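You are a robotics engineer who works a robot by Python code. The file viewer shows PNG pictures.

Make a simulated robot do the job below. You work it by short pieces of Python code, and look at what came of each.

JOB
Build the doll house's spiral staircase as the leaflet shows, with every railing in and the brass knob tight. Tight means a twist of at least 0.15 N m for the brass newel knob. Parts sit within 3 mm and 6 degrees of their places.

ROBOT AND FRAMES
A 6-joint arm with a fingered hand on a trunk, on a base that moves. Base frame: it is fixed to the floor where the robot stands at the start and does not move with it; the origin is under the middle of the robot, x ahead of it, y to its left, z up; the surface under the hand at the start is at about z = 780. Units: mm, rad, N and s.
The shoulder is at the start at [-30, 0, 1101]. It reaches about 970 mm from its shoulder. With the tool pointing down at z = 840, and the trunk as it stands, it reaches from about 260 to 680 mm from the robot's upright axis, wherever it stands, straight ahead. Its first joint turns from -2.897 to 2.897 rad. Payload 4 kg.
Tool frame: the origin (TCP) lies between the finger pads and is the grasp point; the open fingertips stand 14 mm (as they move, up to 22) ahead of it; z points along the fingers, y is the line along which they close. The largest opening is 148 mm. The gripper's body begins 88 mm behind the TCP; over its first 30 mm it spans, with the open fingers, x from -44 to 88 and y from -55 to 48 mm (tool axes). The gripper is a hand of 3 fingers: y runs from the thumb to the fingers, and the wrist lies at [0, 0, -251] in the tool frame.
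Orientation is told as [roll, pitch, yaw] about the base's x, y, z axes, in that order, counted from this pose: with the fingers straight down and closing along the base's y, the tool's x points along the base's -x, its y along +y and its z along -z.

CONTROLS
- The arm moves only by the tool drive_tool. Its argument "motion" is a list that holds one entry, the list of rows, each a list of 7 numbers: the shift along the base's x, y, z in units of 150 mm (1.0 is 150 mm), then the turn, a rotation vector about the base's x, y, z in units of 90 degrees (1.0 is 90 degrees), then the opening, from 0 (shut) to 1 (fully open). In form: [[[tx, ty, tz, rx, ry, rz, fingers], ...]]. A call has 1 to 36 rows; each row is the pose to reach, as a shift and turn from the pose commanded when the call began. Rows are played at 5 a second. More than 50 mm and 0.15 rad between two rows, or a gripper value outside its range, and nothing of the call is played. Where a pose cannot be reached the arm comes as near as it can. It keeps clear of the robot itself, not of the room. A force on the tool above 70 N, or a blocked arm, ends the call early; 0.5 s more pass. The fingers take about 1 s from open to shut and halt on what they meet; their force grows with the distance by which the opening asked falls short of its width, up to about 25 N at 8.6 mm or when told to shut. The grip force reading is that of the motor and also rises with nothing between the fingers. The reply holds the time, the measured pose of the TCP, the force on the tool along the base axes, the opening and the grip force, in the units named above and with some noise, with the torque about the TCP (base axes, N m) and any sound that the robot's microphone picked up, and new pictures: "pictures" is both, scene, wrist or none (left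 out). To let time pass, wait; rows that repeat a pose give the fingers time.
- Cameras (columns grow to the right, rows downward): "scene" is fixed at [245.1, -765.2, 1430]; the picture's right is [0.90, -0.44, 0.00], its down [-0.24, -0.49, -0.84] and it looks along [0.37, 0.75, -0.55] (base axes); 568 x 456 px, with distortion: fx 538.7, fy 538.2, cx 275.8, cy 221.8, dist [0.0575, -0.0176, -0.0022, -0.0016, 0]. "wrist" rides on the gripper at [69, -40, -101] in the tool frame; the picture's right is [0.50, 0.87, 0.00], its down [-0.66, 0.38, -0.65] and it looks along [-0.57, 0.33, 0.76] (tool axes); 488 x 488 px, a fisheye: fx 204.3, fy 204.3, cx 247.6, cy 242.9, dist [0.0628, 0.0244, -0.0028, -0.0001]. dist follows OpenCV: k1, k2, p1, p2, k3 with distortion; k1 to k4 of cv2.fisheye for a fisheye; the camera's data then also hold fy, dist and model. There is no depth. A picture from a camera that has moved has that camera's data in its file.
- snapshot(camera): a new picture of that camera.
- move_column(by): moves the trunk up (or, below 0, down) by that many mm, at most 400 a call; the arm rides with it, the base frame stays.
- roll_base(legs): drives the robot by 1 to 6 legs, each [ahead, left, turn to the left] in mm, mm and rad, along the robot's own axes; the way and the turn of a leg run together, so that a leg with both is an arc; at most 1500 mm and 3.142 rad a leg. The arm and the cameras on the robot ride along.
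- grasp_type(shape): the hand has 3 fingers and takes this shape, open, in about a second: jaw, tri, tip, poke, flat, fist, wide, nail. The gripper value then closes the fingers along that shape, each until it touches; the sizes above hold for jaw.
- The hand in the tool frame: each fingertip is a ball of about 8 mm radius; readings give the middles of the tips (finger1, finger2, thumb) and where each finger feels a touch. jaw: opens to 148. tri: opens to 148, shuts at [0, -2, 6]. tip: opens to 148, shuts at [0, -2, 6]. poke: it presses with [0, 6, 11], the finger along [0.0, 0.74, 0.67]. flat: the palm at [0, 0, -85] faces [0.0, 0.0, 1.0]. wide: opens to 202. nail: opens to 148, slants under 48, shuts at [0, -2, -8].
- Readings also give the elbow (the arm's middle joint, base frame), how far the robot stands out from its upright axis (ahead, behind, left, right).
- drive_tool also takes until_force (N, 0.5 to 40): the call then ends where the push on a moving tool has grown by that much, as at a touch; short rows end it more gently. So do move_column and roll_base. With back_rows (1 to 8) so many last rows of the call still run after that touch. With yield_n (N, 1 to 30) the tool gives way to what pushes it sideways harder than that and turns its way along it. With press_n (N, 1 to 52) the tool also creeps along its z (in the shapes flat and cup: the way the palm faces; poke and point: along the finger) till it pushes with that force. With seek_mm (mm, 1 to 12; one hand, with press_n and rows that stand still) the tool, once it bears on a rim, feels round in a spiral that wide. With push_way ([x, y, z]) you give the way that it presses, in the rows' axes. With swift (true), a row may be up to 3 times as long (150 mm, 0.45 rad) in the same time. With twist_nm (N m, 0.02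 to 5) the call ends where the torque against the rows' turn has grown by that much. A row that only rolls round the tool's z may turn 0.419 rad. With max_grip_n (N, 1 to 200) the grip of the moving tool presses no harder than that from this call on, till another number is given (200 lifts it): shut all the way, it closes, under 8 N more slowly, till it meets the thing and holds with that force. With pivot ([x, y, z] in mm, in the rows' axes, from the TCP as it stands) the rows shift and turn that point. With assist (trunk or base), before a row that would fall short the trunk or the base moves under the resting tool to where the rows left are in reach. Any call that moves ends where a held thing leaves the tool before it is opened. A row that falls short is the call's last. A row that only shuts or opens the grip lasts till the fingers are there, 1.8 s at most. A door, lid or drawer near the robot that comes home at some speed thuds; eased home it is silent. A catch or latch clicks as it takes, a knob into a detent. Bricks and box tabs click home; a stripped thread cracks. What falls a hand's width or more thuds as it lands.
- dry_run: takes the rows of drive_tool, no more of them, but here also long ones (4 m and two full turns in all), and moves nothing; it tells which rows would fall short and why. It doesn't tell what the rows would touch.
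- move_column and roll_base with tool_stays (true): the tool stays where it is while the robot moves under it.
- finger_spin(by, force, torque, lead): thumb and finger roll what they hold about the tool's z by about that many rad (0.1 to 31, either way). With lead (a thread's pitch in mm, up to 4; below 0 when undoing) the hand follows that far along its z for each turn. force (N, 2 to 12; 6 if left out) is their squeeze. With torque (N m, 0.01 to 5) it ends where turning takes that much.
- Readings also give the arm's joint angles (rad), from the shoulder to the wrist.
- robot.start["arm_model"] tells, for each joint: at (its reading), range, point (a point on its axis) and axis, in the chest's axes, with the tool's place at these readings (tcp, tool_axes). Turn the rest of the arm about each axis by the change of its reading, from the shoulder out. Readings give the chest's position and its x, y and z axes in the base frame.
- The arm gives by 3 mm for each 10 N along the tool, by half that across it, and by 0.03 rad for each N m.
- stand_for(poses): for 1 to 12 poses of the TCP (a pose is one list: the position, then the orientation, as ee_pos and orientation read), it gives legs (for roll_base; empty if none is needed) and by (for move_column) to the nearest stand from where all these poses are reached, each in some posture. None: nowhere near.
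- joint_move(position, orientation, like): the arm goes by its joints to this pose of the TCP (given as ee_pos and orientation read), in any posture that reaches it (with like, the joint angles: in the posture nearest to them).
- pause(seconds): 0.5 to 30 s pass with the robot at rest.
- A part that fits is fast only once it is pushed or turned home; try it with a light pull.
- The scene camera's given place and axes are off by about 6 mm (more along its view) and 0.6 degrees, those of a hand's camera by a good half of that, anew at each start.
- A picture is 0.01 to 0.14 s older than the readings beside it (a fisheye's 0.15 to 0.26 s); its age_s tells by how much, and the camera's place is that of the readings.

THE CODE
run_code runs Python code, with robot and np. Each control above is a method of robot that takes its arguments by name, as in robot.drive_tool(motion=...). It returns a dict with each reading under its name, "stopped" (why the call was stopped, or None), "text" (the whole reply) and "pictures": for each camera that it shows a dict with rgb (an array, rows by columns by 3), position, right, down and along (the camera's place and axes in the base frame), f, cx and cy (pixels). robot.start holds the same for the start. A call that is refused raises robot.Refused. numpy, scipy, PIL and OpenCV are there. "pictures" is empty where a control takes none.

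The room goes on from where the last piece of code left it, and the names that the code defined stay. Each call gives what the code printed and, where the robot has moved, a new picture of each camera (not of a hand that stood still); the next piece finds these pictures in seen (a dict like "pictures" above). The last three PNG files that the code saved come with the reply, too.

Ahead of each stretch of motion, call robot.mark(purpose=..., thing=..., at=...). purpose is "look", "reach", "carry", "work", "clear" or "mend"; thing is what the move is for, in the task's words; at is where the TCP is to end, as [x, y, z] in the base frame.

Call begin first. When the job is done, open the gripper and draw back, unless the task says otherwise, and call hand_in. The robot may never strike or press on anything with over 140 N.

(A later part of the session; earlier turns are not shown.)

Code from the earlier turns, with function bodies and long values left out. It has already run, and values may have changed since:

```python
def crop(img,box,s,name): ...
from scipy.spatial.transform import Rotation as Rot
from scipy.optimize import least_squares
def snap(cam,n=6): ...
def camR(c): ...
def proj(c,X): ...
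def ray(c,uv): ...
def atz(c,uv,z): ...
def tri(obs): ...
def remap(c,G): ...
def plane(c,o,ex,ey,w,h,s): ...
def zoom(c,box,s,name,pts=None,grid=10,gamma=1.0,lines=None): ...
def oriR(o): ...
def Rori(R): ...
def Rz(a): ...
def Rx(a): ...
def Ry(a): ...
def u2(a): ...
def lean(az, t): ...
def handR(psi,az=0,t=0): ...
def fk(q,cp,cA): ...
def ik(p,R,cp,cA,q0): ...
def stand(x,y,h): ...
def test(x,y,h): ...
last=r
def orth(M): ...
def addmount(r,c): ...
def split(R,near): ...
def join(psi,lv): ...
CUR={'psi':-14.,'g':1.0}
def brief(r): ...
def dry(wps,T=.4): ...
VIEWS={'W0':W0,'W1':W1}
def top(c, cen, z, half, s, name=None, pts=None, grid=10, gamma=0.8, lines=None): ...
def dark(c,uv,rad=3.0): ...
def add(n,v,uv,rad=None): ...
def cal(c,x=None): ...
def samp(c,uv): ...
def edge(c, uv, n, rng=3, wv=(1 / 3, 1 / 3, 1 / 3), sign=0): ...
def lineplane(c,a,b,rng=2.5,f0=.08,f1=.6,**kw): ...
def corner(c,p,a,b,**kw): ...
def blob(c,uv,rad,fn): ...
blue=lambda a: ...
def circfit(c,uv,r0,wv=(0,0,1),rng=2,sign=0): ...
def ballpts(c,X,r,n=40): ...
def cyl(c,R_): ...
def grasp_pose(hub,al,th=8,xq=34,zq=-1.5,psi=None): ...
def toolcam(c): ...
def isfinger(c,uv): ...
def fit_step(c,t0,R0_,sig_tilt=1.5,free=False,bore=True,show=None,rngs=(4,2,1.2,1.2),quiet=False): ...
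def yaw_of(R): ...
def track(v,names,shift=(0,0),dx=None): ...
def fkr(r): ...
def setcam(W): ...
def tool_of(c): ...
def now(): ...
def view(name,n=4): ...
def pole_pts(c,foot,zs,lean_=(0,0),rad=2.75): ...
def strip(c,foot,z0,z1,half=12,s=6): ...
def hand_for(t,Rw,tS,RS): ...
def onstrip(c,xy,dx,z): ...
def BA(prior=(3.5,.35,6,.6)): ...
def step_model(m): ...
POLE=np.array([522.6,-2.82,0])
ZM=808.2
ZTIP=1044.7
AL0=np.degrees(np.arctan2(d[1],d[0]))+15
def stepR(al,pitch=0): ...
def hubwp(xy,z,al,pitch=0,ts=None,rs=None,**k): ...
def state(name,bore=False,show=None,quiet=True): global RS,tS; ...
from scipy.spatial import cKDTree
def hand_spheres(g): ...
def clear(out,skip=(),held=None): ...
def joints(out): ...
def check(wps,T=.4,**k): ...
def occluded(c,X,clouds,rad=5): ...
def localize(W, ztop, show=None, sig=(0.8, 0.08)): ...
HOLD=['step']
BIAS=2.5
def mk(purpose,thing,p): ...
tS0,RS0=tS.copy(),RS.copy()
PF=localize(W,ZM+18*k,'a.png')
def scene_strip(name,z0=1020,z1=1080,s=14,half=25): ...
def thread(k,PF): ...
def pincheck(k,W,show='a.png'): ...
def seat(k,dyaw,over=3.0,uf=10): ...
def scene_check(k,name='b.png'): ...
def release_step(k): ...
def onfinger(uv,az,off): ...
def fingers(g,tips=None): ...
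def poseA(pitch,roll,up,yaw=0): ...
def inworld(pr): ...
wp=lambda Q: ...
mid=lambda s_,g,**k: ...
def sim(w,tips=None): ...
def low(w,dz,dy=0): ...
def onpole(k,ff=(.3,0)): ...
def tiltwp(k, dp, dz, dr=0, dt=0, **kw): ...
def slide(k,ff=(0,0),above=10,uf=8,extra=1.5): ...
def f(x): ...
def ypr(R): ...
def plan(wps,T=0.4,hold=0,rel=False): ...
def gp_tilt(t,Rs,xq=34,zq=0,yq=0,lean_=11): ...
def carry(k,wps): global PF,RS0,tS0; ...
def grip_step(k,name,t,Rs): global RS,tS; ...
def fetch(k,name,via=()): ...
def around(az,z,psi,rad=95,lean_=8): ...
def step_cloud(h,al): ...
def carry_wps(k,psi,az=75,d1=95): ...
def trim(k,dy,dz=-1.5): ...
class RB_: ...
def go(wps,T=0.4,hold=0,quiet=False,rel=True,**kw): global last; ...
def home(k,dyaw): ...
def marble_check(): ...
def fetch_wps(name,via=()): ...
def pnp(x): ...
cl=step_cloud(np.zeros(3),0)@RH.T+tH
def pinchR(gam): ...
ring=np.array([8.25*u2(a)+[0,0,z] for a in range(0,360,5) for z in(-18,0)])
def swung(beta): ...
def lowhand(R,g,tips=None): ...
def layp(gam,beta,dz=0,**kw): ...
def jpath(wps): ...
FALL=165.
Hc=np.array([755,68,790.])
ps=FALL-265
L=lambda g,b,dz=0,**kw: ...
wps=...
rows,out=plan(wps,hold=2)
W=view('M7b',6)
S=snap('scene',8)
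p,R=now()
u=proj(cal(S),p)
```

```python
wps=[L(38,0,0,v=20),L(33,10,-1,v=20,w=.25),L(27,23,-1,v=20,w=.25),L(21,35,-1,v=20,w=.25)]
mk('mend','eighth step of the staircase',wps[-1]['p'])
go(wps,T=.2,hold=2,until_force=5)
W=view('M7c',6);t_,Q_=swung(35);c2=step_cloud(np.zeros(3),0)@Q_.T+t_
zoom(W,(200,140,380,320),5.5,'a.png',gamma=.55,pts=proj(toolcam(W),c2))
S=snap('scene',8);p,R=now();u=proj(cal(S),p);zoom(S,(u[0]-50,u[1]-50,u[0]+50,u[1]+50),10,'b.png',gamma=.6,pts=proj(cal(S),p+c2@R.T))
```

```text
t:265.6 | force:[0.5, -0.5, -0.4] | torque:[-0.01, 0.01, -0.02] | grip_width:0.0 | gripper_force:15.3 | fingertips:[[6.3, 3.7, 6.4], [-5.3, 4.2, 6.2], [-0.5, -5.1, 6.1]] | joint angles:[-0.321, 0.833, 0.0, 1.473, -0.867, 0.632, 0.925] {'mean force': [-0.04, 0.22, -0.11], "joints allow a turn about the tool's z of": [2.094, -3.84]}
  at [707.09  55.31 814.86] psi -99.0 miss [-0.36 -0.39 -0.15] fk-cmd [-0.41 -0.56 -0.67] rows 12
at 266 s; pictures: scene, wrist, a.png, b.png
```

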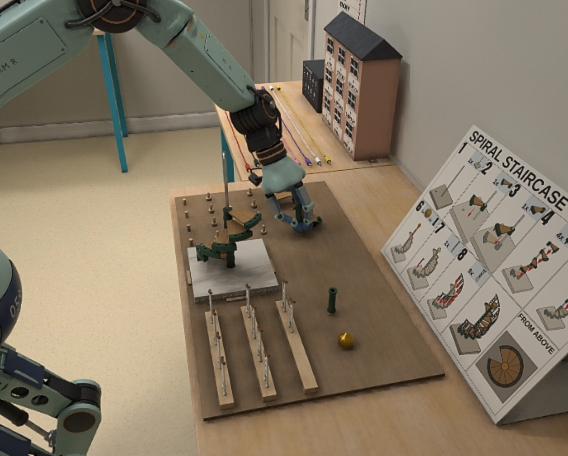

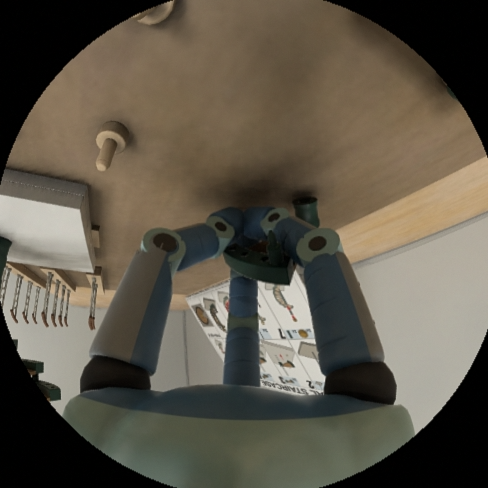

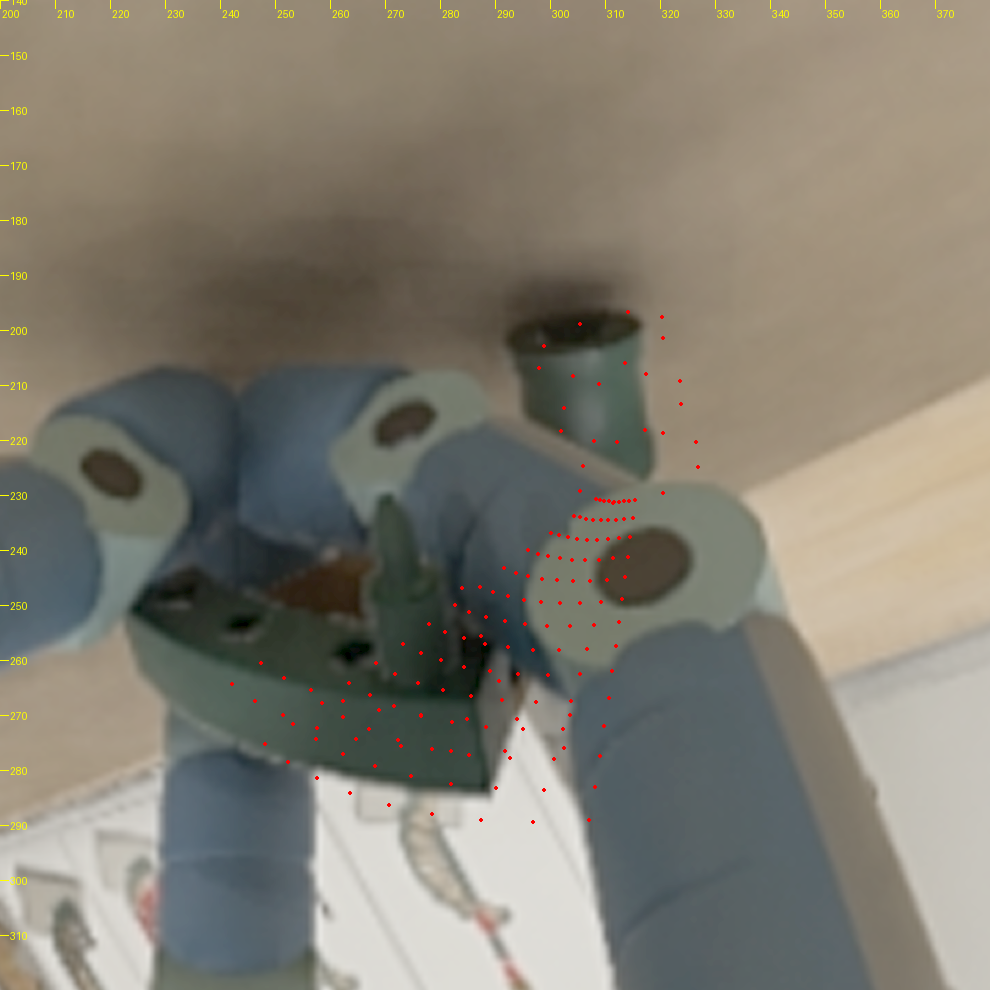

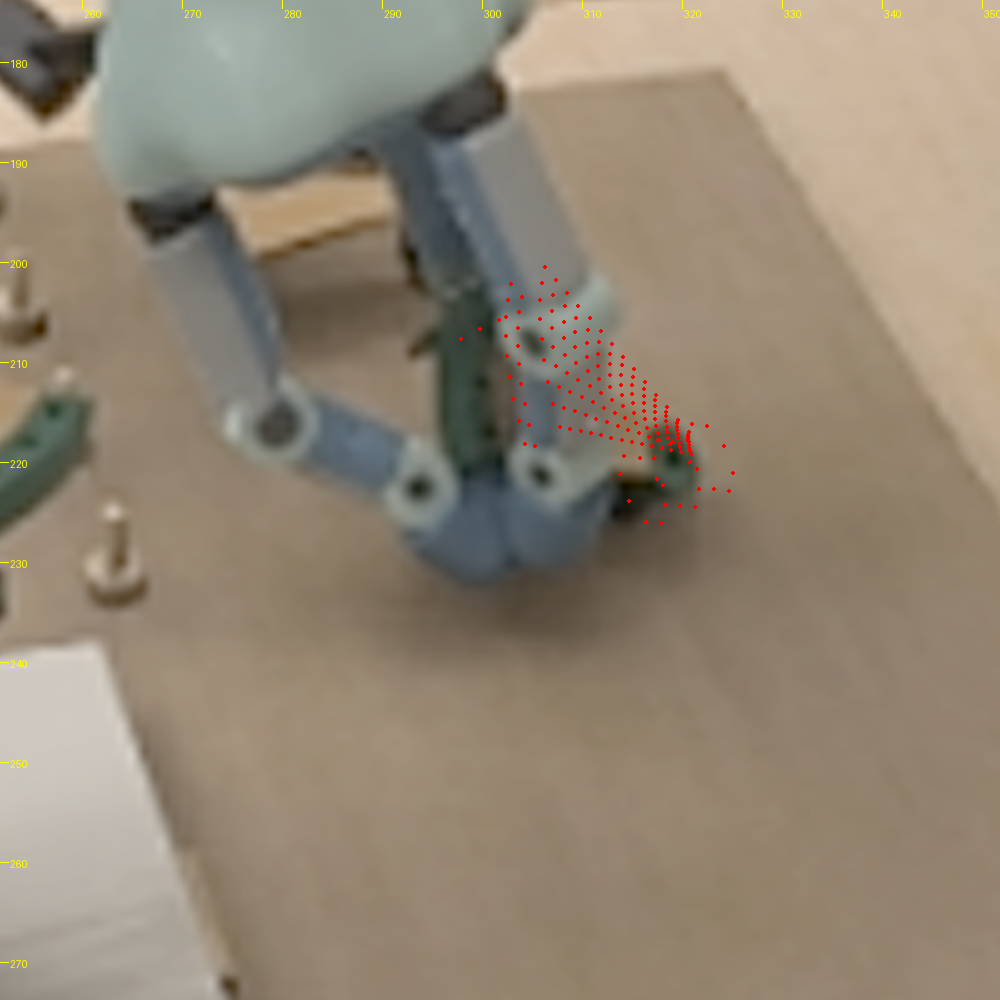

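```python
ct=toolcam(W);cs=cal(S);p,R=now()
Pm=np.array([[0,0,-18],56.6*u2(15.05)+[0,0,-9],56.6*u2(4.05)+[0,0,-9],56.6*u2(-9)+[0,0,-9],56.6*u2(-15)+[0,0,-23.5],61.5*u2(-20),61.5*u2(-20)+[0,0,-9]])
uvm=np.array([[304.3,200.3],[232.3,247.8],[243.7,253.3],[264,258.6],[270,231],[289,284.3],[286,267.5]])
def pnp(x):
    Rr=Rot.from_rotvec(x[3:]).as_matrix()
    return np.r_[((proj(ct,x[:3]+Pm@Rr.T)-uvm)*np.array([1,1,1,1,.5,.5,.5])[:,None]).ravel(),.7*(proj(cs,p+R@x[:3])-[319,219.5]).ravel()]
s=least_squares(pnp,np.r_[t_,Rot.from_matrix(Q_).as_rotvec()]);print(s.fun)
tH,RH=s.x[:3],Rot.from_rotvec(s.x[3:]).as_matrix();Rw=R@RH;print(tH,p+R@tH,Rw,yaw_of(Rw))
print('low hub',((ring@RH.T+tH)@R.T+p)[:,2].min(),'pts',(Pm@RH.T+tH)@R.T+p, 'corner+',p+R@(tH+RH@(61.5*u2(20)+[0,0,-9])))
print('tips',p+np.array(last['fingertips'])@R.T)
```

```text
[ 0.11 -0.22 -0.34  0.22  0.1   0.34  0.64  0.04  0.63 -0.45 -0.97 -0.1  -0.68 -0.16  0.08  0.13]
[17.47 40.71 14.73] [752.85  61.76 808.21] [[-0.81 -0.41  0.42]
 [ 0.08 -0.78 -0.62]
 [ 0.58 -0.47  0.67]] 174.62296992557899
low hub 790.0652870653421 pts [[745.3   72.85 796.21]
 [698.76  59.96 827.08]
 [701.67  68.48 833.12]
 [707.37  78.51 838.81]
 [704.66  91.9  831.14]
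 [714.59  82.66 851.6 ]
 [710.82  88.21 845.6 ]] corner+ [693.63  55.23 825.93]
tips [[713.46  58.23 808.13]
 [711.54  47.64 812.5 ]
 [703.67  52.94 808.07]]
at 266 s; pictures: none, as the robot has not moved
```

```python
CUR['g']=0
wps=[dict(p=p+[-1.5,2,-4],R=handR(-98,122,24),psi=-98,g=2,t=.5),dict(p=p+[-1,11,-3],R=handR(-96,120,19),psi=-96,g=28,t=1.2),dict(p=p+[-1,19,-.5],R=handR(-95,120,13),psi=-95,g=60,t=1.0)]
for w in wps: print(w['p'][2]+lowhand(w['R'],w['g']))
mk('mend','eighth step of the staircase',wps[-1]['p'])
go(wps,T=.2,hold=2,until_force=8);HOLD[0]=None
W=view('M7d',6);zoom(W,(200,140,380,320),5.5,'a.png',gamma=.55)
S=snap('scene',8);p,R=now();u=proj(cal(S),p);zoom(S,(u[0]-50,u[1]-50,u[0]+50,u[1]+50),10,'b.png',gamma=.6)
```

```text
796.3769771969346
795.8300182810864
797.8394867624834
t:269.2 | force:[-0.3, 0.1, 0.1] | torque:[0.01, -0.02, 0.01] | grip_width:58.8 | gripper_force:0.0 | fingertips:[[32.7, 19.0, 5.8], [-33.3, 18.7, 6.1], [0.6, -37.5, 5.9]] | joint angles:[-0.269, 0.859, 0.0, 1.326, -0.358, 0.73, 0.363] {'mean force': [0.08, 0.2, -0.14], "joints allow a turn about the tool's z of": [2.618, -3.316]}
  at [706.47  74.73 814.41] psi -94.9 miss [0.37 0.42 0.05] fk-cmd [ 0.04 -0.02 -0.49] rows 17
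at 269 s; pictures: scene, wrist, a.png, b.png
```

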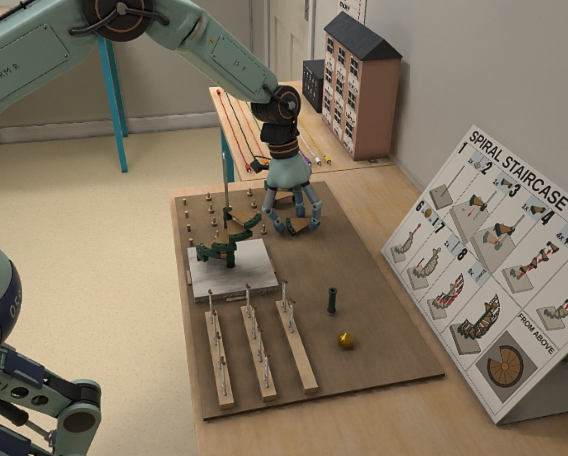

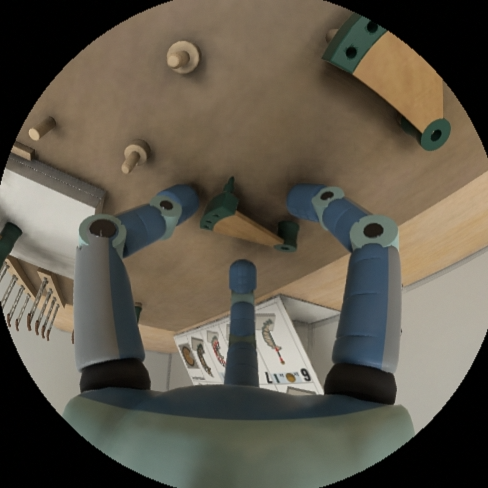

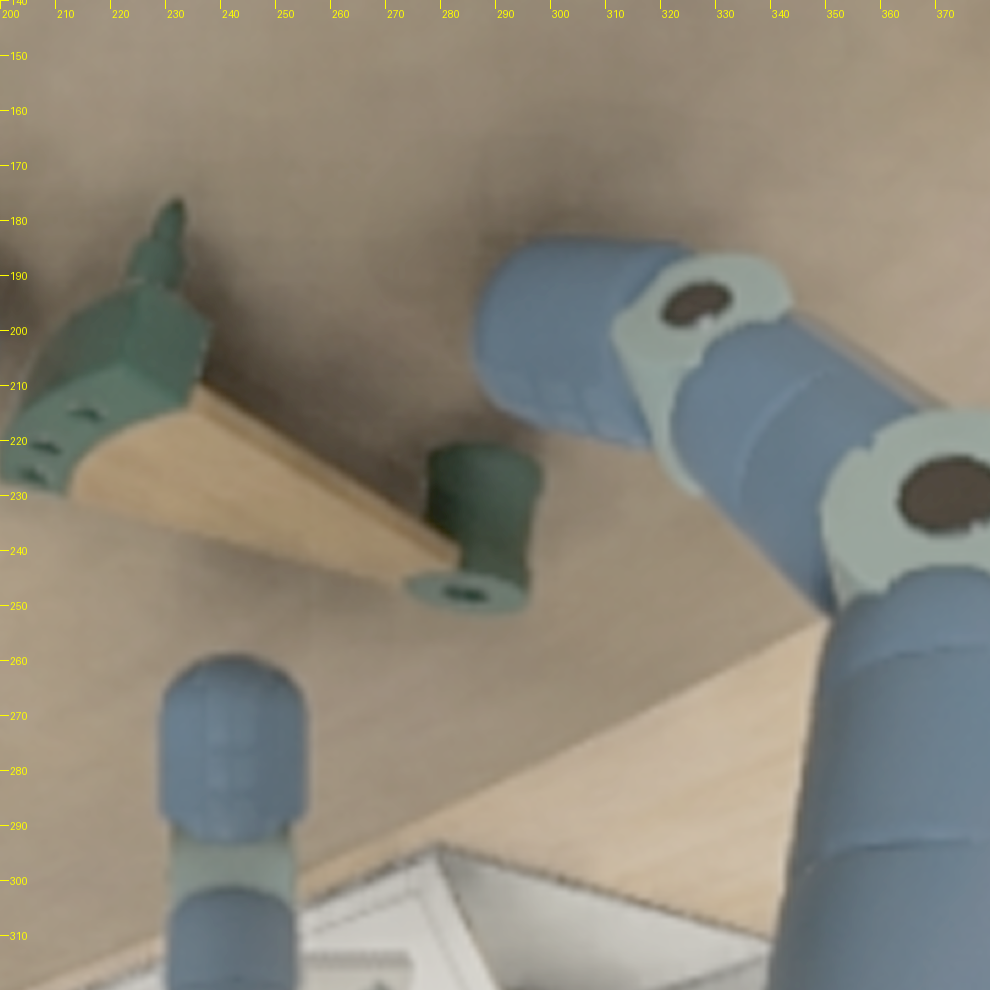

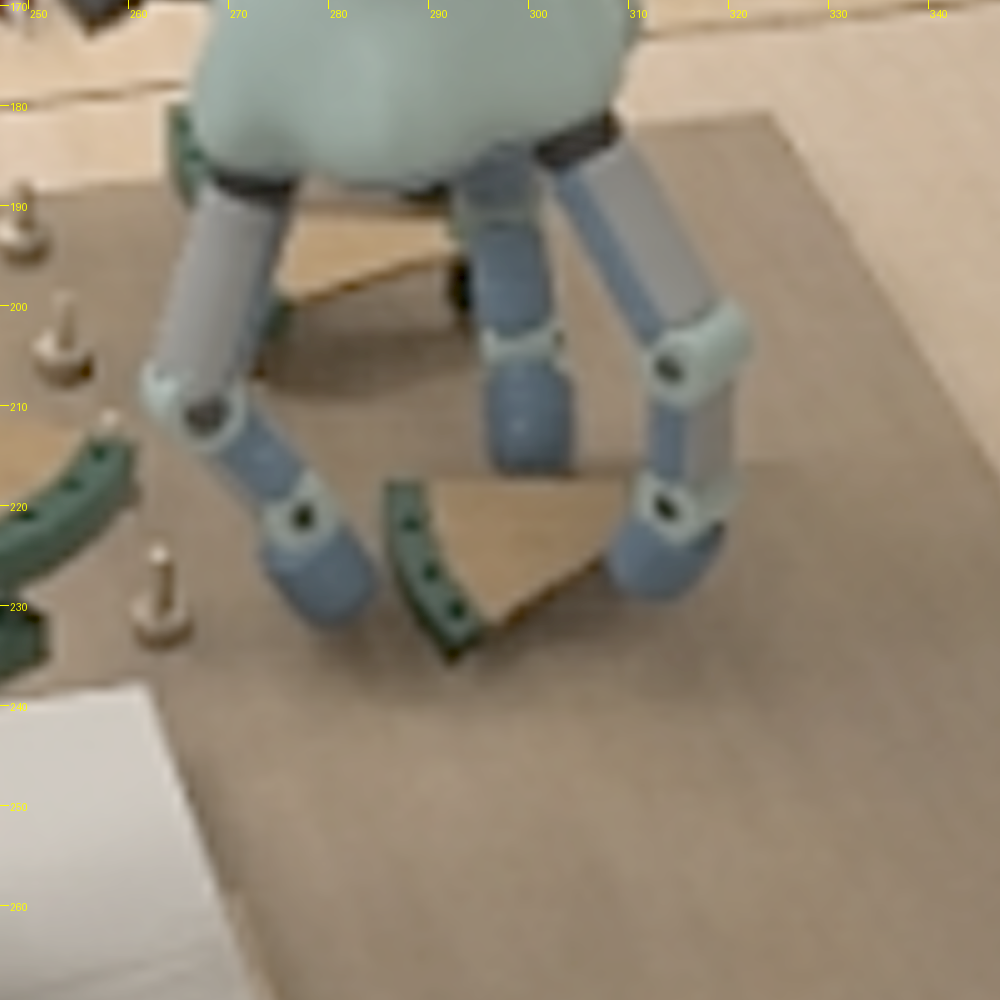

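```python
cw=cal(W);cs=cal(S)
Pm=np.array([[0,0,0],56.6*u2(-9),56.6*u2(4.05),56.6*u2(15.05),56.6*u2(-15)+[0,0,-23.5],61.5*u2(-20),52*u2(-20)])
uvm=np.array([[284.8,247.8],[216,215],[208.8,221.2],[205.3,226.4],[232.3,176],[226.7,205.5],[234,213.5]]);uvs=np.array([[288.3,221.8],[290.3,226.6],[292.8,230.4]])
def pnp(x):
    Rr=Rot.from_rotvec(x[3:6]).as_matrix()
    return np.r_[((proj(cw,x[:3]+Pm@Rr.T)-uvm)*np.array([1,1,1,1,.5,.5,.5])[:,None]).ravel(),(proj(cs,x[:3]+Pm[1:4]@Rr.T)-uvs-x[6:]).ravel(),x[6:]*.5]
s=least_squares(pnp,np.r_[745,62,808,Rot.from_matrix(Rz(172)@Rx(-22)).as_rotvec(),0,0]);print(s.fun)
t,Rs=s.x[:3],Rot.from_rotvec(s.x[3:6]).as_matrix();print(t,Rs,yaw_of(Rs),np.degrees(np.arccos(Rs[2,2])))
print('low',(ring@Rs.T+t)[:,2].min(),t+Rs@Pm[4],t+Rs@(61.5*u2(20)+[0,0,-9]),t+Rs@(52*u2(20)+[0,0,-9]))
def grasp_on(t,Rs,th=11,xq=34.2,zq=0,roll=0):
    pg,Rg=grasp_pose(np.zeros(3),0,th,xq,zq);Q=Rx(roll);c_=np.array([xq,0,zq]);return t+Rs@(c_+Q@(pg-c_)),Rs@Q@Rg
pg,Rg=grasp_on(t,Rs);print(pg,split(Rg,-95)[0],np.degrees(split(Rg,-95)[1]))
for g in(31,38,42,46): print(g,(pg+fingers(g)[:,0]@Rg.T)[:,2]-9.5+0, (pg+np.array([(g/2+8)*u2(a)+[0,0,6] for a in(30,150,270)])@Rg.T)[:,2])
for n_ in('M8','M9','G3b'): print(n_,VIEWS[n_]['tp'],VIEWS[n_]['tp']+np.array(VIEWS[n_]['tips'])@VIEWS[n_]['tR'].T)
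```

```text
[-0.16 -0.09  1.09 -0.35 -0.47 -0.2   0.06  0.26  0.1   0.33 -1.92  0.07  0.77  0.32  0.19 -0.07 -0.08 -0.08 -0.11 -0.06 -0.02 -0.43]
[743.52  66.15 809.56] [[-0.99 -0.11 -0.05]
 [ 0.12 -0.93 -0.35]
 [-0.01 -0.35  0.94]] 173.33515487470703 20.68724361883117
low 789.8065114606734 [691.91  94.33 792.31] [684.34  56.45 793.24] [693.55  58.43 794.46]
[695.48  70.55 812.34] -98.59409072385353 [ 18.94 -13.98   0.  ]
31 [810.51 794.96 796.23] [816.22 801.84 802.46]
38 [811.94 794.29 795.62] [817.62 801.1  801.81]
42 [812.75 793.91 795.28] [818.41 800.67 801.43]
46 [813.56 793.53 794.93] [819.21 800.25 801.06]
M8 [525.74 251.45 813.16] [[538.59 282.51 821.86]
 [548.91 227.35 800.3 ]
 [492.86 250.78 800.72]]
M9 [531.91 246.34 811.21] [[546.89 270.57 817.69]
 [548.76 225.43 800.05]
 [505.02 250.05 800.32]]
G3b [532.13 244.36 808.64] [[544.35 265.76 813.83]
 [544.1  227.62 799.53]
 [511.9  247.12 799.92]]
at 269 s; pictures: none, as the robot has not moved
```

```python
def fclear(out,cloud,rad=8.5):
    tr=cKDTree(cloud);res=[]
    for o in out:
        R_=join(o[3],o[4:7]);F=o[:3]+fingers(o[7]*148)@R_.T;res.append(np.r_[tr.query(F)[0].min(1)-rad,F[...,2].min()-9.5-790])
    return np.array(res).round(1)
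sc=step_cloud(np.zeros(3),0)@Rs.T+t
pg,Rg=grasp_on(t,Rs,zq=-.3)
wps=[dict(p=.5*(pg+CUR['p'])+[0,0,1.5],R=join(-97,.5*(split(Rg,-95)[1]+split(CUR['R'],-95)[1])),psi=-97,g=58,w=.4,v=30),dict(p=pg,R=Rg,psi=-98,g=50,w=.3,v=20)]
rows,out=plan(wps,.3);print(fclear(out,sc));check(wps)
```

```text
[[21.8 17.8  8.   8.2]
 [20.5 17.1  9.   7.7]
 [19.2 16.3 10.1  7.3]
 [18.  15.4 11.2  6.9]
 [16.5 14.4 11.8  6.5]
 [14.8 13.2 12.2  5.9]
 [13.2 11.9 12.5  5.4]
 [11.7 10.9 12.6  4.9]
 [10.2 10.  12.8  3.5]
 [ 9.7  9.7 12.8  2.9]]
rows 10 {} J5 -0.33..0.65 J6min 0.58 J7 -0.58..0.34 J4min 1.33 err 0.0 maxdq 0.15
at 269 s; pictures: none, as the robot has not moved
```

```python
mk('mend','eighth step of the staircase',pg)
go(wps,T=.3,hold=2,until_force=6,rel=False)
W=view('M7e',6);t,Rs=fit_step(cal(W),t,Rs,sig_tilt=2,show='a.png');p,R=now();h=R.T@(t-p)
print(t,yaw_of(Rs),Rs[:,2],'hub',h,'tips',(((p+np.array([[19.5,11,5.3],[-19.5,11,5.3],[0,-20.5,5]])@R.T)-t)@Rs).round(1),'pre %.2f'%((p+R@[0,11,6]-t)@Rs)[2])
```

```text
t:271.9 | force:[1.0, 0.2, 1.2] | torque:[0.0, 0.04, 0.01] | grip_width:51.0 | gripper_force:0.0 | fingertips:[[28.5, 16.4, 6.5], [-27.3, 16.1, 4.3], [0.1, -33.9, 6.2]] | joint angles:[-0.04, 0.819, 0.0, 1.471, 0.661, 0.623, -0.585] {'mean force': [-0.36, 0.39, -0.01], "joints allow a turn about the tool's z of": [3.491, -2.443]}
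  at [695.73  70.31 811.59] psi -98.6 miss [ 0.23 -0.35 -0.47] fk-cmd [ 0.23 -0.35 -0.47] rows 12
step fit d [ 0.52 -1.01 -0.55 -1.64  0.96  2.46] sd [0.18 0.13 0.24 0.24 0.22 0.18] n 59 rms 0.15 holes [-0.12 -0.07 -0.04 -0.03 -0.12 -0.04 -0.46  0.06] {}
[744.04  65.14 809.01] 175.27255170242358 [-0.07 -0.37  0.92] hub [-0.64 47.07 12.31] tips [[ 35.9 -21.7  -0.1]
 [ 37.5  17.3   1. ]
 [ 67.7  -3.4  -4.9]] pre -0.23
at 272 s; pictures: scene, wrist, a.png
```

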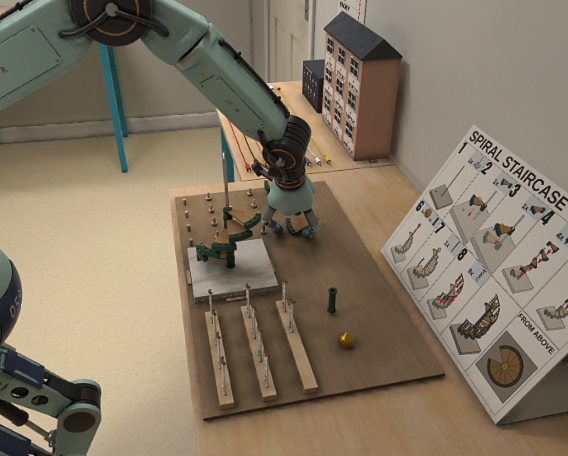

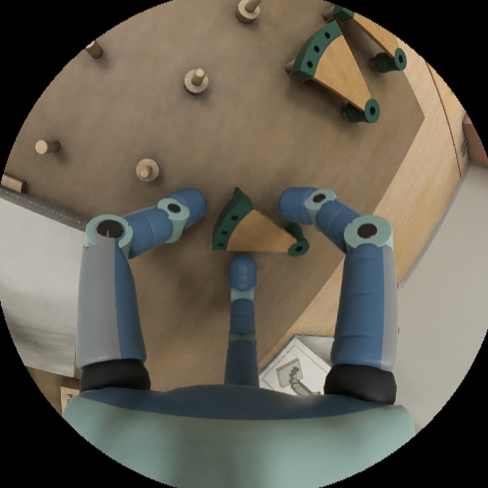

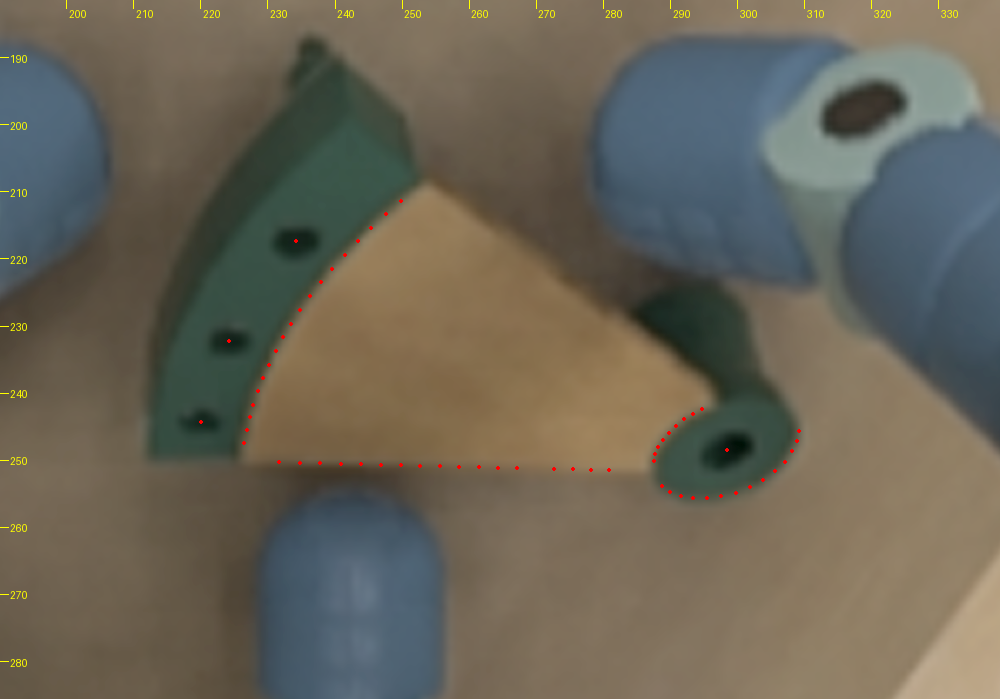

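```python
go([dict(g=0)],T=.01,hold=2,max_grip_n=15);p,R=now();tS,RS=R.T@(t+[0,0,1]-p),R.T@Rs
state('G7b',bore=True);tp=(np.array(last['fingertips'])-tS)@RS;print('  tips',tp.round(1).tolist())
NT=np.array([[20,11,5.2],[-19.5,11,5.2],[0.2,-20.3,5]])
t_n,R_n=np.array([-.5,47.5,10]),RS.copy()
for n_ in('G3','G3b','T3','G4','T4','U4','G5','T5','U5','V5','X5','G6','T6','U6','V6','G7','T7','G7b'):
    a,b=fit_step(toolcam(VIEWS[n_]),t_n,R_n,sig_tilt=3,bore=n_[0] in 'GT',quiet=True);a,b=fit_step(toolcam(VIEWS[n_]),a,b,sig_tilt=3,bore=n_[0] in 'GT',quiet=True)
    print(n_,a,((NT-a)@b)[:,2],'x',((NT-a)@b)[:,0].round(1))
```

```text
t:273.2 | force:[-0.4, -1.4, 2.8] | torque:[-0.07, 0.01, -0.02] | grip_width:33.8 | gripper_force:14.6 | fingertips:[[19.8, 11.6, 4.3], [-20.3, 11.4, 4.2], [-0.2, -20.4, 4.0]] | joint angles:[-0.04, 0.817, 0.0, 1.473, 0.66, 0.621, -0.585] {'mean force': [-0.22, -0.27, 0.95], 'touch': [[14.2, 10.2, 5.9], [-15.3, 8.6, 8.3], [0.1, -15.5, 5.7]], "joints allow a turn about the tool's z of": [3.491, -2.443]}
  at [695.44  69.91 812.35] psi -98.6 miss [-0.29 -0.39  0.76] fk-cmd [-0.11 -0.68  0.38] rows 4
  in hand [-0.65 46.06 12.39] hub(fk) [742.8   64.93 809.58] yaw 174.50 pitch 0.05 roll -26.99
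  tips [[35.1, -20.9, -2.1], [35.9, 18.9, 3.2], [66.7, -0.7, -5.9]]
G3 [-0.44 43.85 13.03] [ 1.28  1.4  -4.51] x [34.  33.5 64.5]
G3b [-0.06 47.65  9.46] [-1.56 -1.15 -5.91] x [36.8 36.9 67.8]
T3 [ 0.61 48.35  8.8 ] [-2.25 -1.92 -6.62] x [37.4 37.5 68.4]
G4 [ 0.31 46.98 10.49] [-1.41 -1.04 -6.62] x [35.5 37.1 67.1]
T4 [ 0.11 47.39 10.15] [-1.35 -1.12 -6.29] x [35.9 37.5 67.5]
U4 [ 0.13 47.81  9.4 ] [-0.69 -1.4  -5.27] x [36.3 37.7 68. ]
G5 [-0.43 47.12 10.07] [-1.86 -0.4  -6.05] x [36.3 36.5 67.3]
T5 [-0.79 47.72  9.63] [-1.73 -0.9  -5.94] x [37.  36.9 67.9]
U5 [-0.89 47.79  7.72] [-1.85 -1.15 -4.69] x [36.9 36.8 68. ]
V5 [-1.04 47.33  6.51] [-2.3  -1.57 -4.5 ] x [36.4 36.3 67.5]
X5 [-1.62 47.55  2.71] [-5.02 -3.95 -5.95] x [36.6 36.2 67.6]
G6 [-0.52 47.21 10.15] [-0.77 -0.7  -5.4 ] x [36.2 36.8 67.5]
T6 [-1.06 48.17 10.57] [-0.65 -0.57 -5.39] x [37.4 37.7 68.5]
U6 [-2.41 48.63  8.93] [-0.52 -0.85 -4.16] x [38.2 37.5 69. ]
V6 [-2.22 48.97  7.76] [-0.81 -1.   -3.56] x [38.4 37.8 69.3]
G7 [ 0.35 48.23  9.27] [-2.04 -1.86 -6.77] x [36.5 38.3 68.3]
T7 [-0.67 49.12  9.39] [-2.69 -2.22 -7.65] x [37.8 38.7 69.1]
G7b [-0.61 46.04 12.35] [-3.16  1.99 -7.  ] x [35.4 36.  66.4]
at 273 s; pictures: scene, wrist
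```

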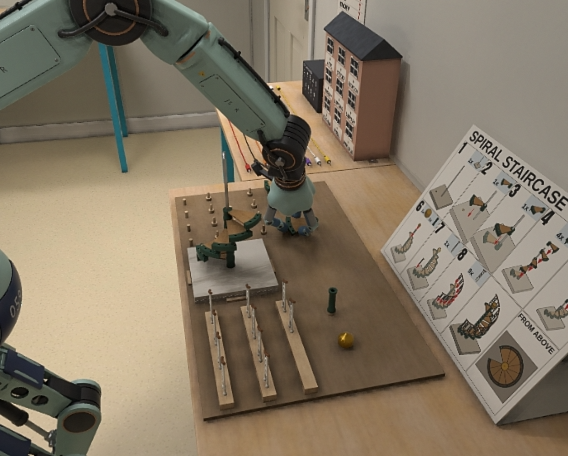

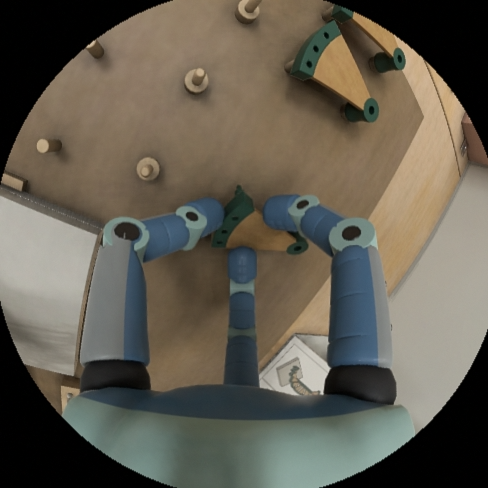

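```python
CUR['g']=33/148
pg,Rg=grasp_on(t,Rs,th=11,zq=-.4,roll=-.5)
print(pg,np.degrees(split(Rg,-95)[1]),split(Rg,-95)[0],((pg+NT@Rg.T-t)@Rs).round(2),(pg+NT@Rg.T)[:,2])
mk('mend','eighth step of the staircase',pg)
go([dict(g=46,t=.4),dict(p=pg,R=Rg,t=.4)],T=.01,hold=2,until_force=6)
W=view('M7f',6);t,Rs=fit_step(cal(W),t,Rs,sig_tilt=2);p,R=now();h=R.T@(t-p)
print(t,yaw_of(Rs),Rs[:,2],'hub',h,'tips',(((p+NT@R.T)-t)@Rs).round(2),(p+NT@R.T)[:,2])
```

```text
[695.84  67.96 809.87] [ 21.37 -15.24   0.  ] -96.49898078022505 [[ 36.41 -20.     0.16]
 [ 36.41  19.5   -0.19]
 [ 67.18  -0.25  -5.79]] [815.3  800.02 801.11]
t:275.4 | force:[-1.1, 0.4, 4.4] | torque:[0.02, 0.1, 0.04] | grip_width:46.2 | gripper_force:0.0 | fingertips:[[27.5, 15.7, 5.7], [-25.6, 15.2, 5.8], [-0.7, -30.0, 6.0]] | joint angles:[-0.019, 0.827, 0.0, 1.47, 0.733, 0.648, -0.698] {'mean force': [-0.28, -0.03, 3.52], 'touch': [None, [-28.2, 10.5, 15.7], [-5.3, -32.0, 14.3]], "joints allow a turn about the tool's z of": [3.665, -2.269]}
  at [694.96  67.93 811.57] psi -96.5 miss [-0.88 -0.03  1.7 ] fk-cmd [-0.99 -0.71  2.09] rows 7
step fit d [-1.12  1.16  0.46  0.12  0.02 -0.65] sd [0.16 0.09 0.2  0.23 0.19 0.14] n 61 rms 0.1 holes [-0.1  -0.05 -0.04 -0.01 -0.06 -0.16 -0.16 -0.01] {}
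[742.92  66.3  809.48] 174.66041732902045 [-0.07 -0.37  0.93] hub [ 0.65 46.16 13.3 ] tips [[ 36.25 -18.95   1.68]
 [ 35.84  20.54   1.31]
 [ 66.85   1.12  -4.06]] [816.9  801.67 802.93]
at 275 s; pictures: scene, wrist
```

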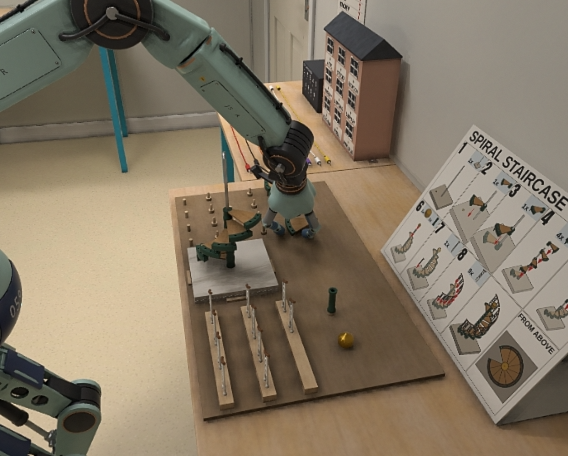

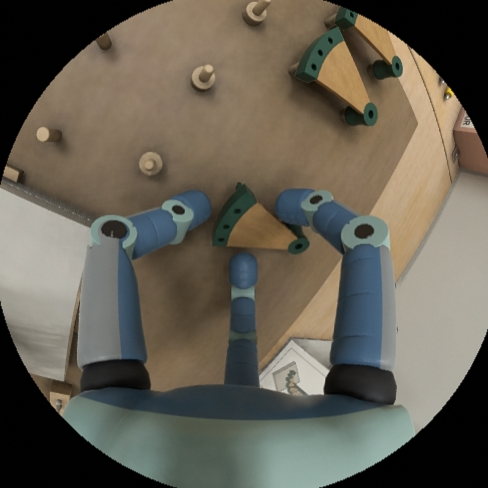

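```python
p,R=now()
go([dict(g=37,t=.3),dict(p=p+[0,0,-.7],t=.2)],T=.01,hold=2,until_force=6)
W=view('M7g',6);t,Rs=fit_step(cal(W),t,Rs,sig_tilt=2);p,R=now();h=R.T@(t-p)
print(t,yaw_of(Rs),Rs[:,2],'hub',h,'tips',(((p+NT@R.T)-t)@Rs).round(2),(p+NT@R.T)[:,2])
```

```text
t:277.2 | force:[0.0, -0.3, 0.0] | torque:[0.01, 0.01, 0.0] | grip_width:38.5 | gripper_force:3.1 | fingertips:[[22.3, 12.6, 5.1], [-21.0, 12.0, 5.4], [-0.1, -25.3, 5.0]] | joint angles:[-0.019, 0.831, 0.0, 1.47, 0.735, 0.646, -0.702] {'mean force': [0.28, 0.17, 0.65], 'touch': [[15.4, 10.0, 4.6], [-14.0, 9.8, 4.1], [-1.2, -22.2, 10.2]], "joints allow a turn about the tool's z of": [3.665, -2.269]}
  at [694.61  68.01 809.03] psi -96.4 miss [-0.35  0.08 -1.85] fk-cmd [-1.33 -0.62  0.24] rows 5
step fit d [-2.14 -1.94 -1.18 -0.12 -0.4   0.78] sd [0.16 0.11 0.22 0.25 0.2  0.16] n 52 rms 0.12 holes [-0.13 -0.06  0.02  0.   -0.08 -0.06 -0.17 -0.03] {}
[740.79  64.35 808.3 ] 175.53974622033073 [-0.06 -0.38  0.92] hub [-0.83 45.04 10.82] tips [[ 34.44 -20.92  -0.78]
 [ 34.53  18.58  -1.05]
 [ 65.26  -1.23  -6.64]] [814.33 799.12 800.4 ]
at 277 s; pictures: scene, wrist
```

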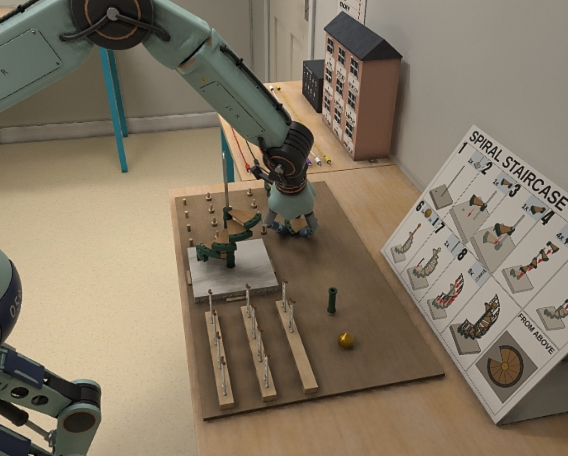

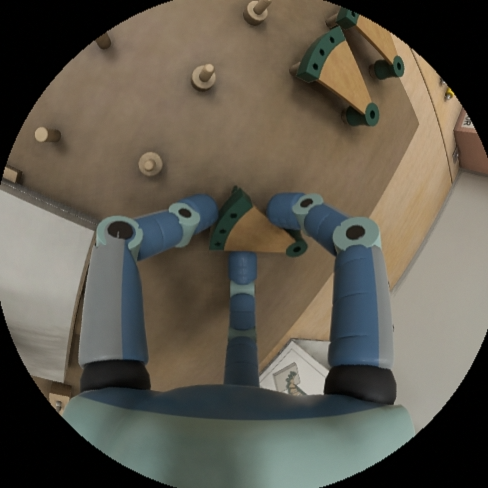

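```python
go([dict(g=0)],T=.01,hold=2,max_grip_n=15);p,R=now();tS,RS=R.T@(t-p),R.T@Rs
state('G7c',bore=True);print(((NT-tS)@RS).round(2))
```

```text
t:278.2 | force:[-0.2, 0.3, -0.3] | torque:[-0.01, 0.01, -0.01] | grip_width:35.8 | gripper_force:10.4 | fingertips:[[19.9, 11.0, 4.5], [-19.9, 11.7, 4.6], [0.5, -23.8, 4.9]] | joint angles:[-0.019, 0.831, 0.0, 1.47, 0.735, 0.646, -0.702] {'mean force': [-0.42, 0.05, -0.06], 'touch': [[14.7, 9.9, 4.4], [-13.3, 9.2, 4.2], [-0.1, -16.1, 5.3]], "joints allow a turn about the tool's z of": [3.665, -2.269]}
  at [694.58  68.02 808.96] psi -96.4 miss [-0.03  0.   -0.06] fk-cmd [-1.36 -0.62  0.18] rows 4
  in hand [-0.91 45.38  8.48] hub(fk) [740.5   63.39 810.38] yaw 174.49 pitch -3.94 roll -21.70
[[ 34.5  -20.89  -1.78]
 [ 34.46  18.61  -2.06]
 [ 65.46  -1.09  -6.44]]
at 278 s; pictures: scene, wrist
```

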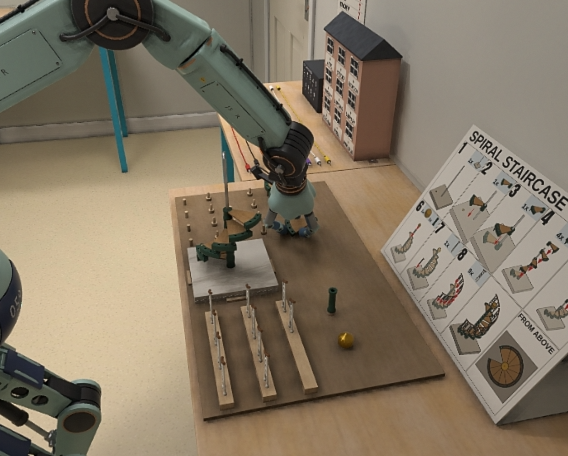

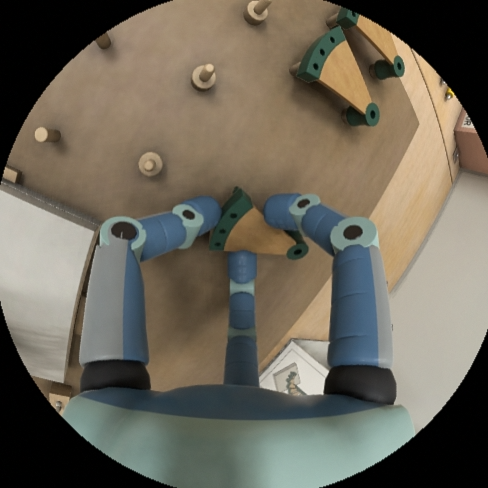

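```python
HOLD[0]='step';k=7;al=AL0+210;p,R=now()
wps=[dict(p=p+[0,0,12],v=40),hubwp([712,62],880,200,BIAS,psi=-72,v=130,w=.6),hubwp(POLE+85*u2(25),ZTIP+30,al-36,1.5,psi=24),hubwp(POLE+18*u2(25),ZTIP+35,al,1.5,psi=60,v=150),hubwp(np.array([523.0,-1.6]),ZTIP+24,al,1.5,v=50)]
check(wps,held=step_cloud(np.zeros(3),0)@RS.T+tS)
carry(7,wps);print(((NT-tS)@RS).round(2))
```

```text
rows 28 {'pole': (7.1, 26.8)} J5 0.03..0.74 J6min 0.65 J7 -2.92..-0.52 J4min 1.27 err 0.0 maxdq 0.14
28 {'pole': (7.1, 26.8)} J5 0.03..0.74 J6min 0.65 J7 -2.92..-0.52 J4min 1.27 err 0.0 maxdq 0.14
t:284.3 | force:[-0.7, -0.5, 1.7] | torque:[-0.03, 0.02, 0.02] | grip_width:35.8 | gripper_force:10.6 | fingertips:[[20.5, 12.2, 4.3], [-18.6, 12.1, 4.6], [0.3, -22.1, 4.3]] | joint angles:[0.028, 0.339, 0.0, 1.463, 0.024, 1.312, -2.92] {'mean force': [-0.02, 0.52, -0.43], 'touch': [[14.6, 10.5, 4.1], [-13.7, 9.4, 3.8], [0.6, -16.4, 5.4]], "joints allow a turn about the tool's z of": [5.934, 0.0]}
  at [ 561.74  -24.81 1070.75] psi 61.3 miss [-1.1  -0.51 -0.72] fk-cmd [-1.1  -0.51 -0.72] rows 30
  in hand [-0.66 46.54  9.37] hub(fk) [ 520.52   -1.51 1067.3 ] yaw 331.76 pitch 2.13 roll -0.27
  tips [[34.5, -21.4, -0.5], [34.9, 17.7, -1.0], [68.5, -1.5, -6.2]]
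  pole in fk frame [ 521.79   -1.47 1043.95] n 61 12 x [-0.55 -0.31 -1.57 -0.03  0.04  0.03]
  hub bottom [ 521.07   -1.9  1049.31]
[[ 35.58 -20.96  -1.55]
 [ 35.9   18.54  -1.77]
 [ 66.65  -1.43  -6.55]]
at 284 s; pictures: scene, wrist, a.png, b.png
```

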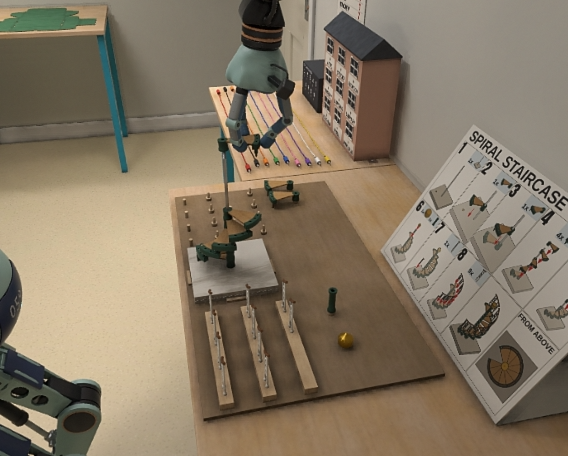

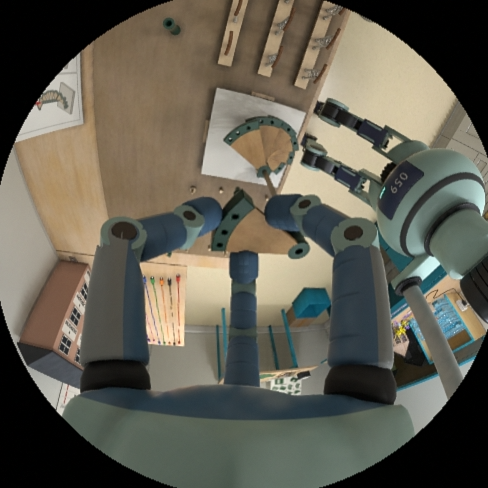

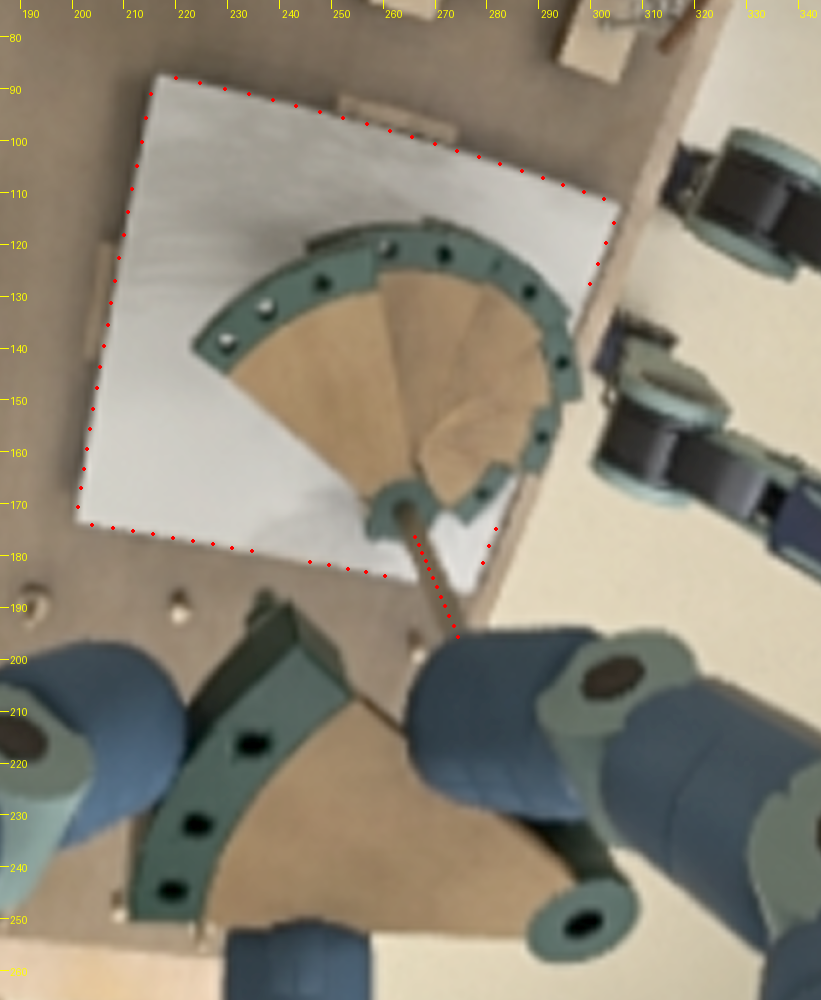

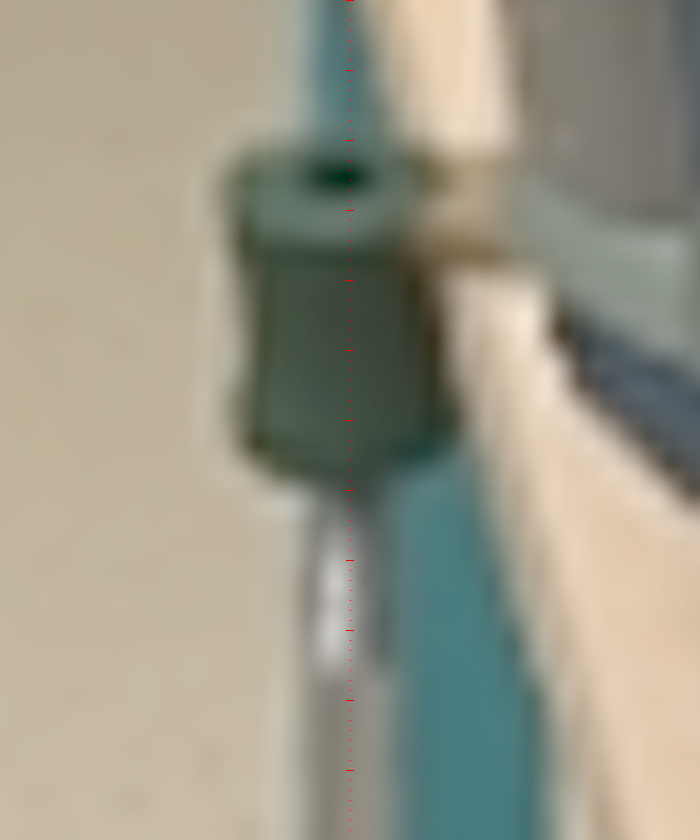

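```python
mk('carry','eighth step of the staircase',hubwp(PF,ZM+18*8,al,BIAS)['p'])
p,R=now();go([dict(p=p+[.2,.2,-9.3],v=12)],T=.2,hold=2,until_force=3)
W=state('U7');print(tS-tS0,((NT-tS)@RS).round(2));scene_strip('b.png')
```

```text
t:285.9 | force:[0.0, 0.7, -0.2] | torque:[-0.03, -0.01, 0.02] | grip_width:35.7 | gripper_force:10.9 | fingertips:[[20.5, 12.2, 4.3], [-18.7, 11.5, 4.1], [0.3, -22.6, 4.3]] | joint angles:[0.028, 0.347, 0.0, 1.477, 0.026, 1.29, -2.92] {'mean force': [0.18, -0.08, 0.09], 'touch': [[14.3, 10.3, 4.4], [-14.1, 10.3, 4.6], [0.4, -17.0, 5.3]], "joints allow a turn about the tool's z of": [5.934, 0.0]}
  at [ 562.18  -24.51 1061.73] psi 61.2 miss [0.24 0.1  0.28] fk-cmd [-0.64 -0.31 -0.29] rows 7
  in hand [-0.98 46.16  8.4 ] hub(fk) [ 521.58   -1.11 1059.21] yaw 331.19 pitch 1.13 roll -0.04
[-0.32 -0.38 -0.97] [[ 35.27 -20.97  -1.8 ]
 [ 35.24  18.53  -2.1 ]
 [ 66.25  -1.18  -6.31]]
at 286 s; pictures: scene, wrist, b.png
```

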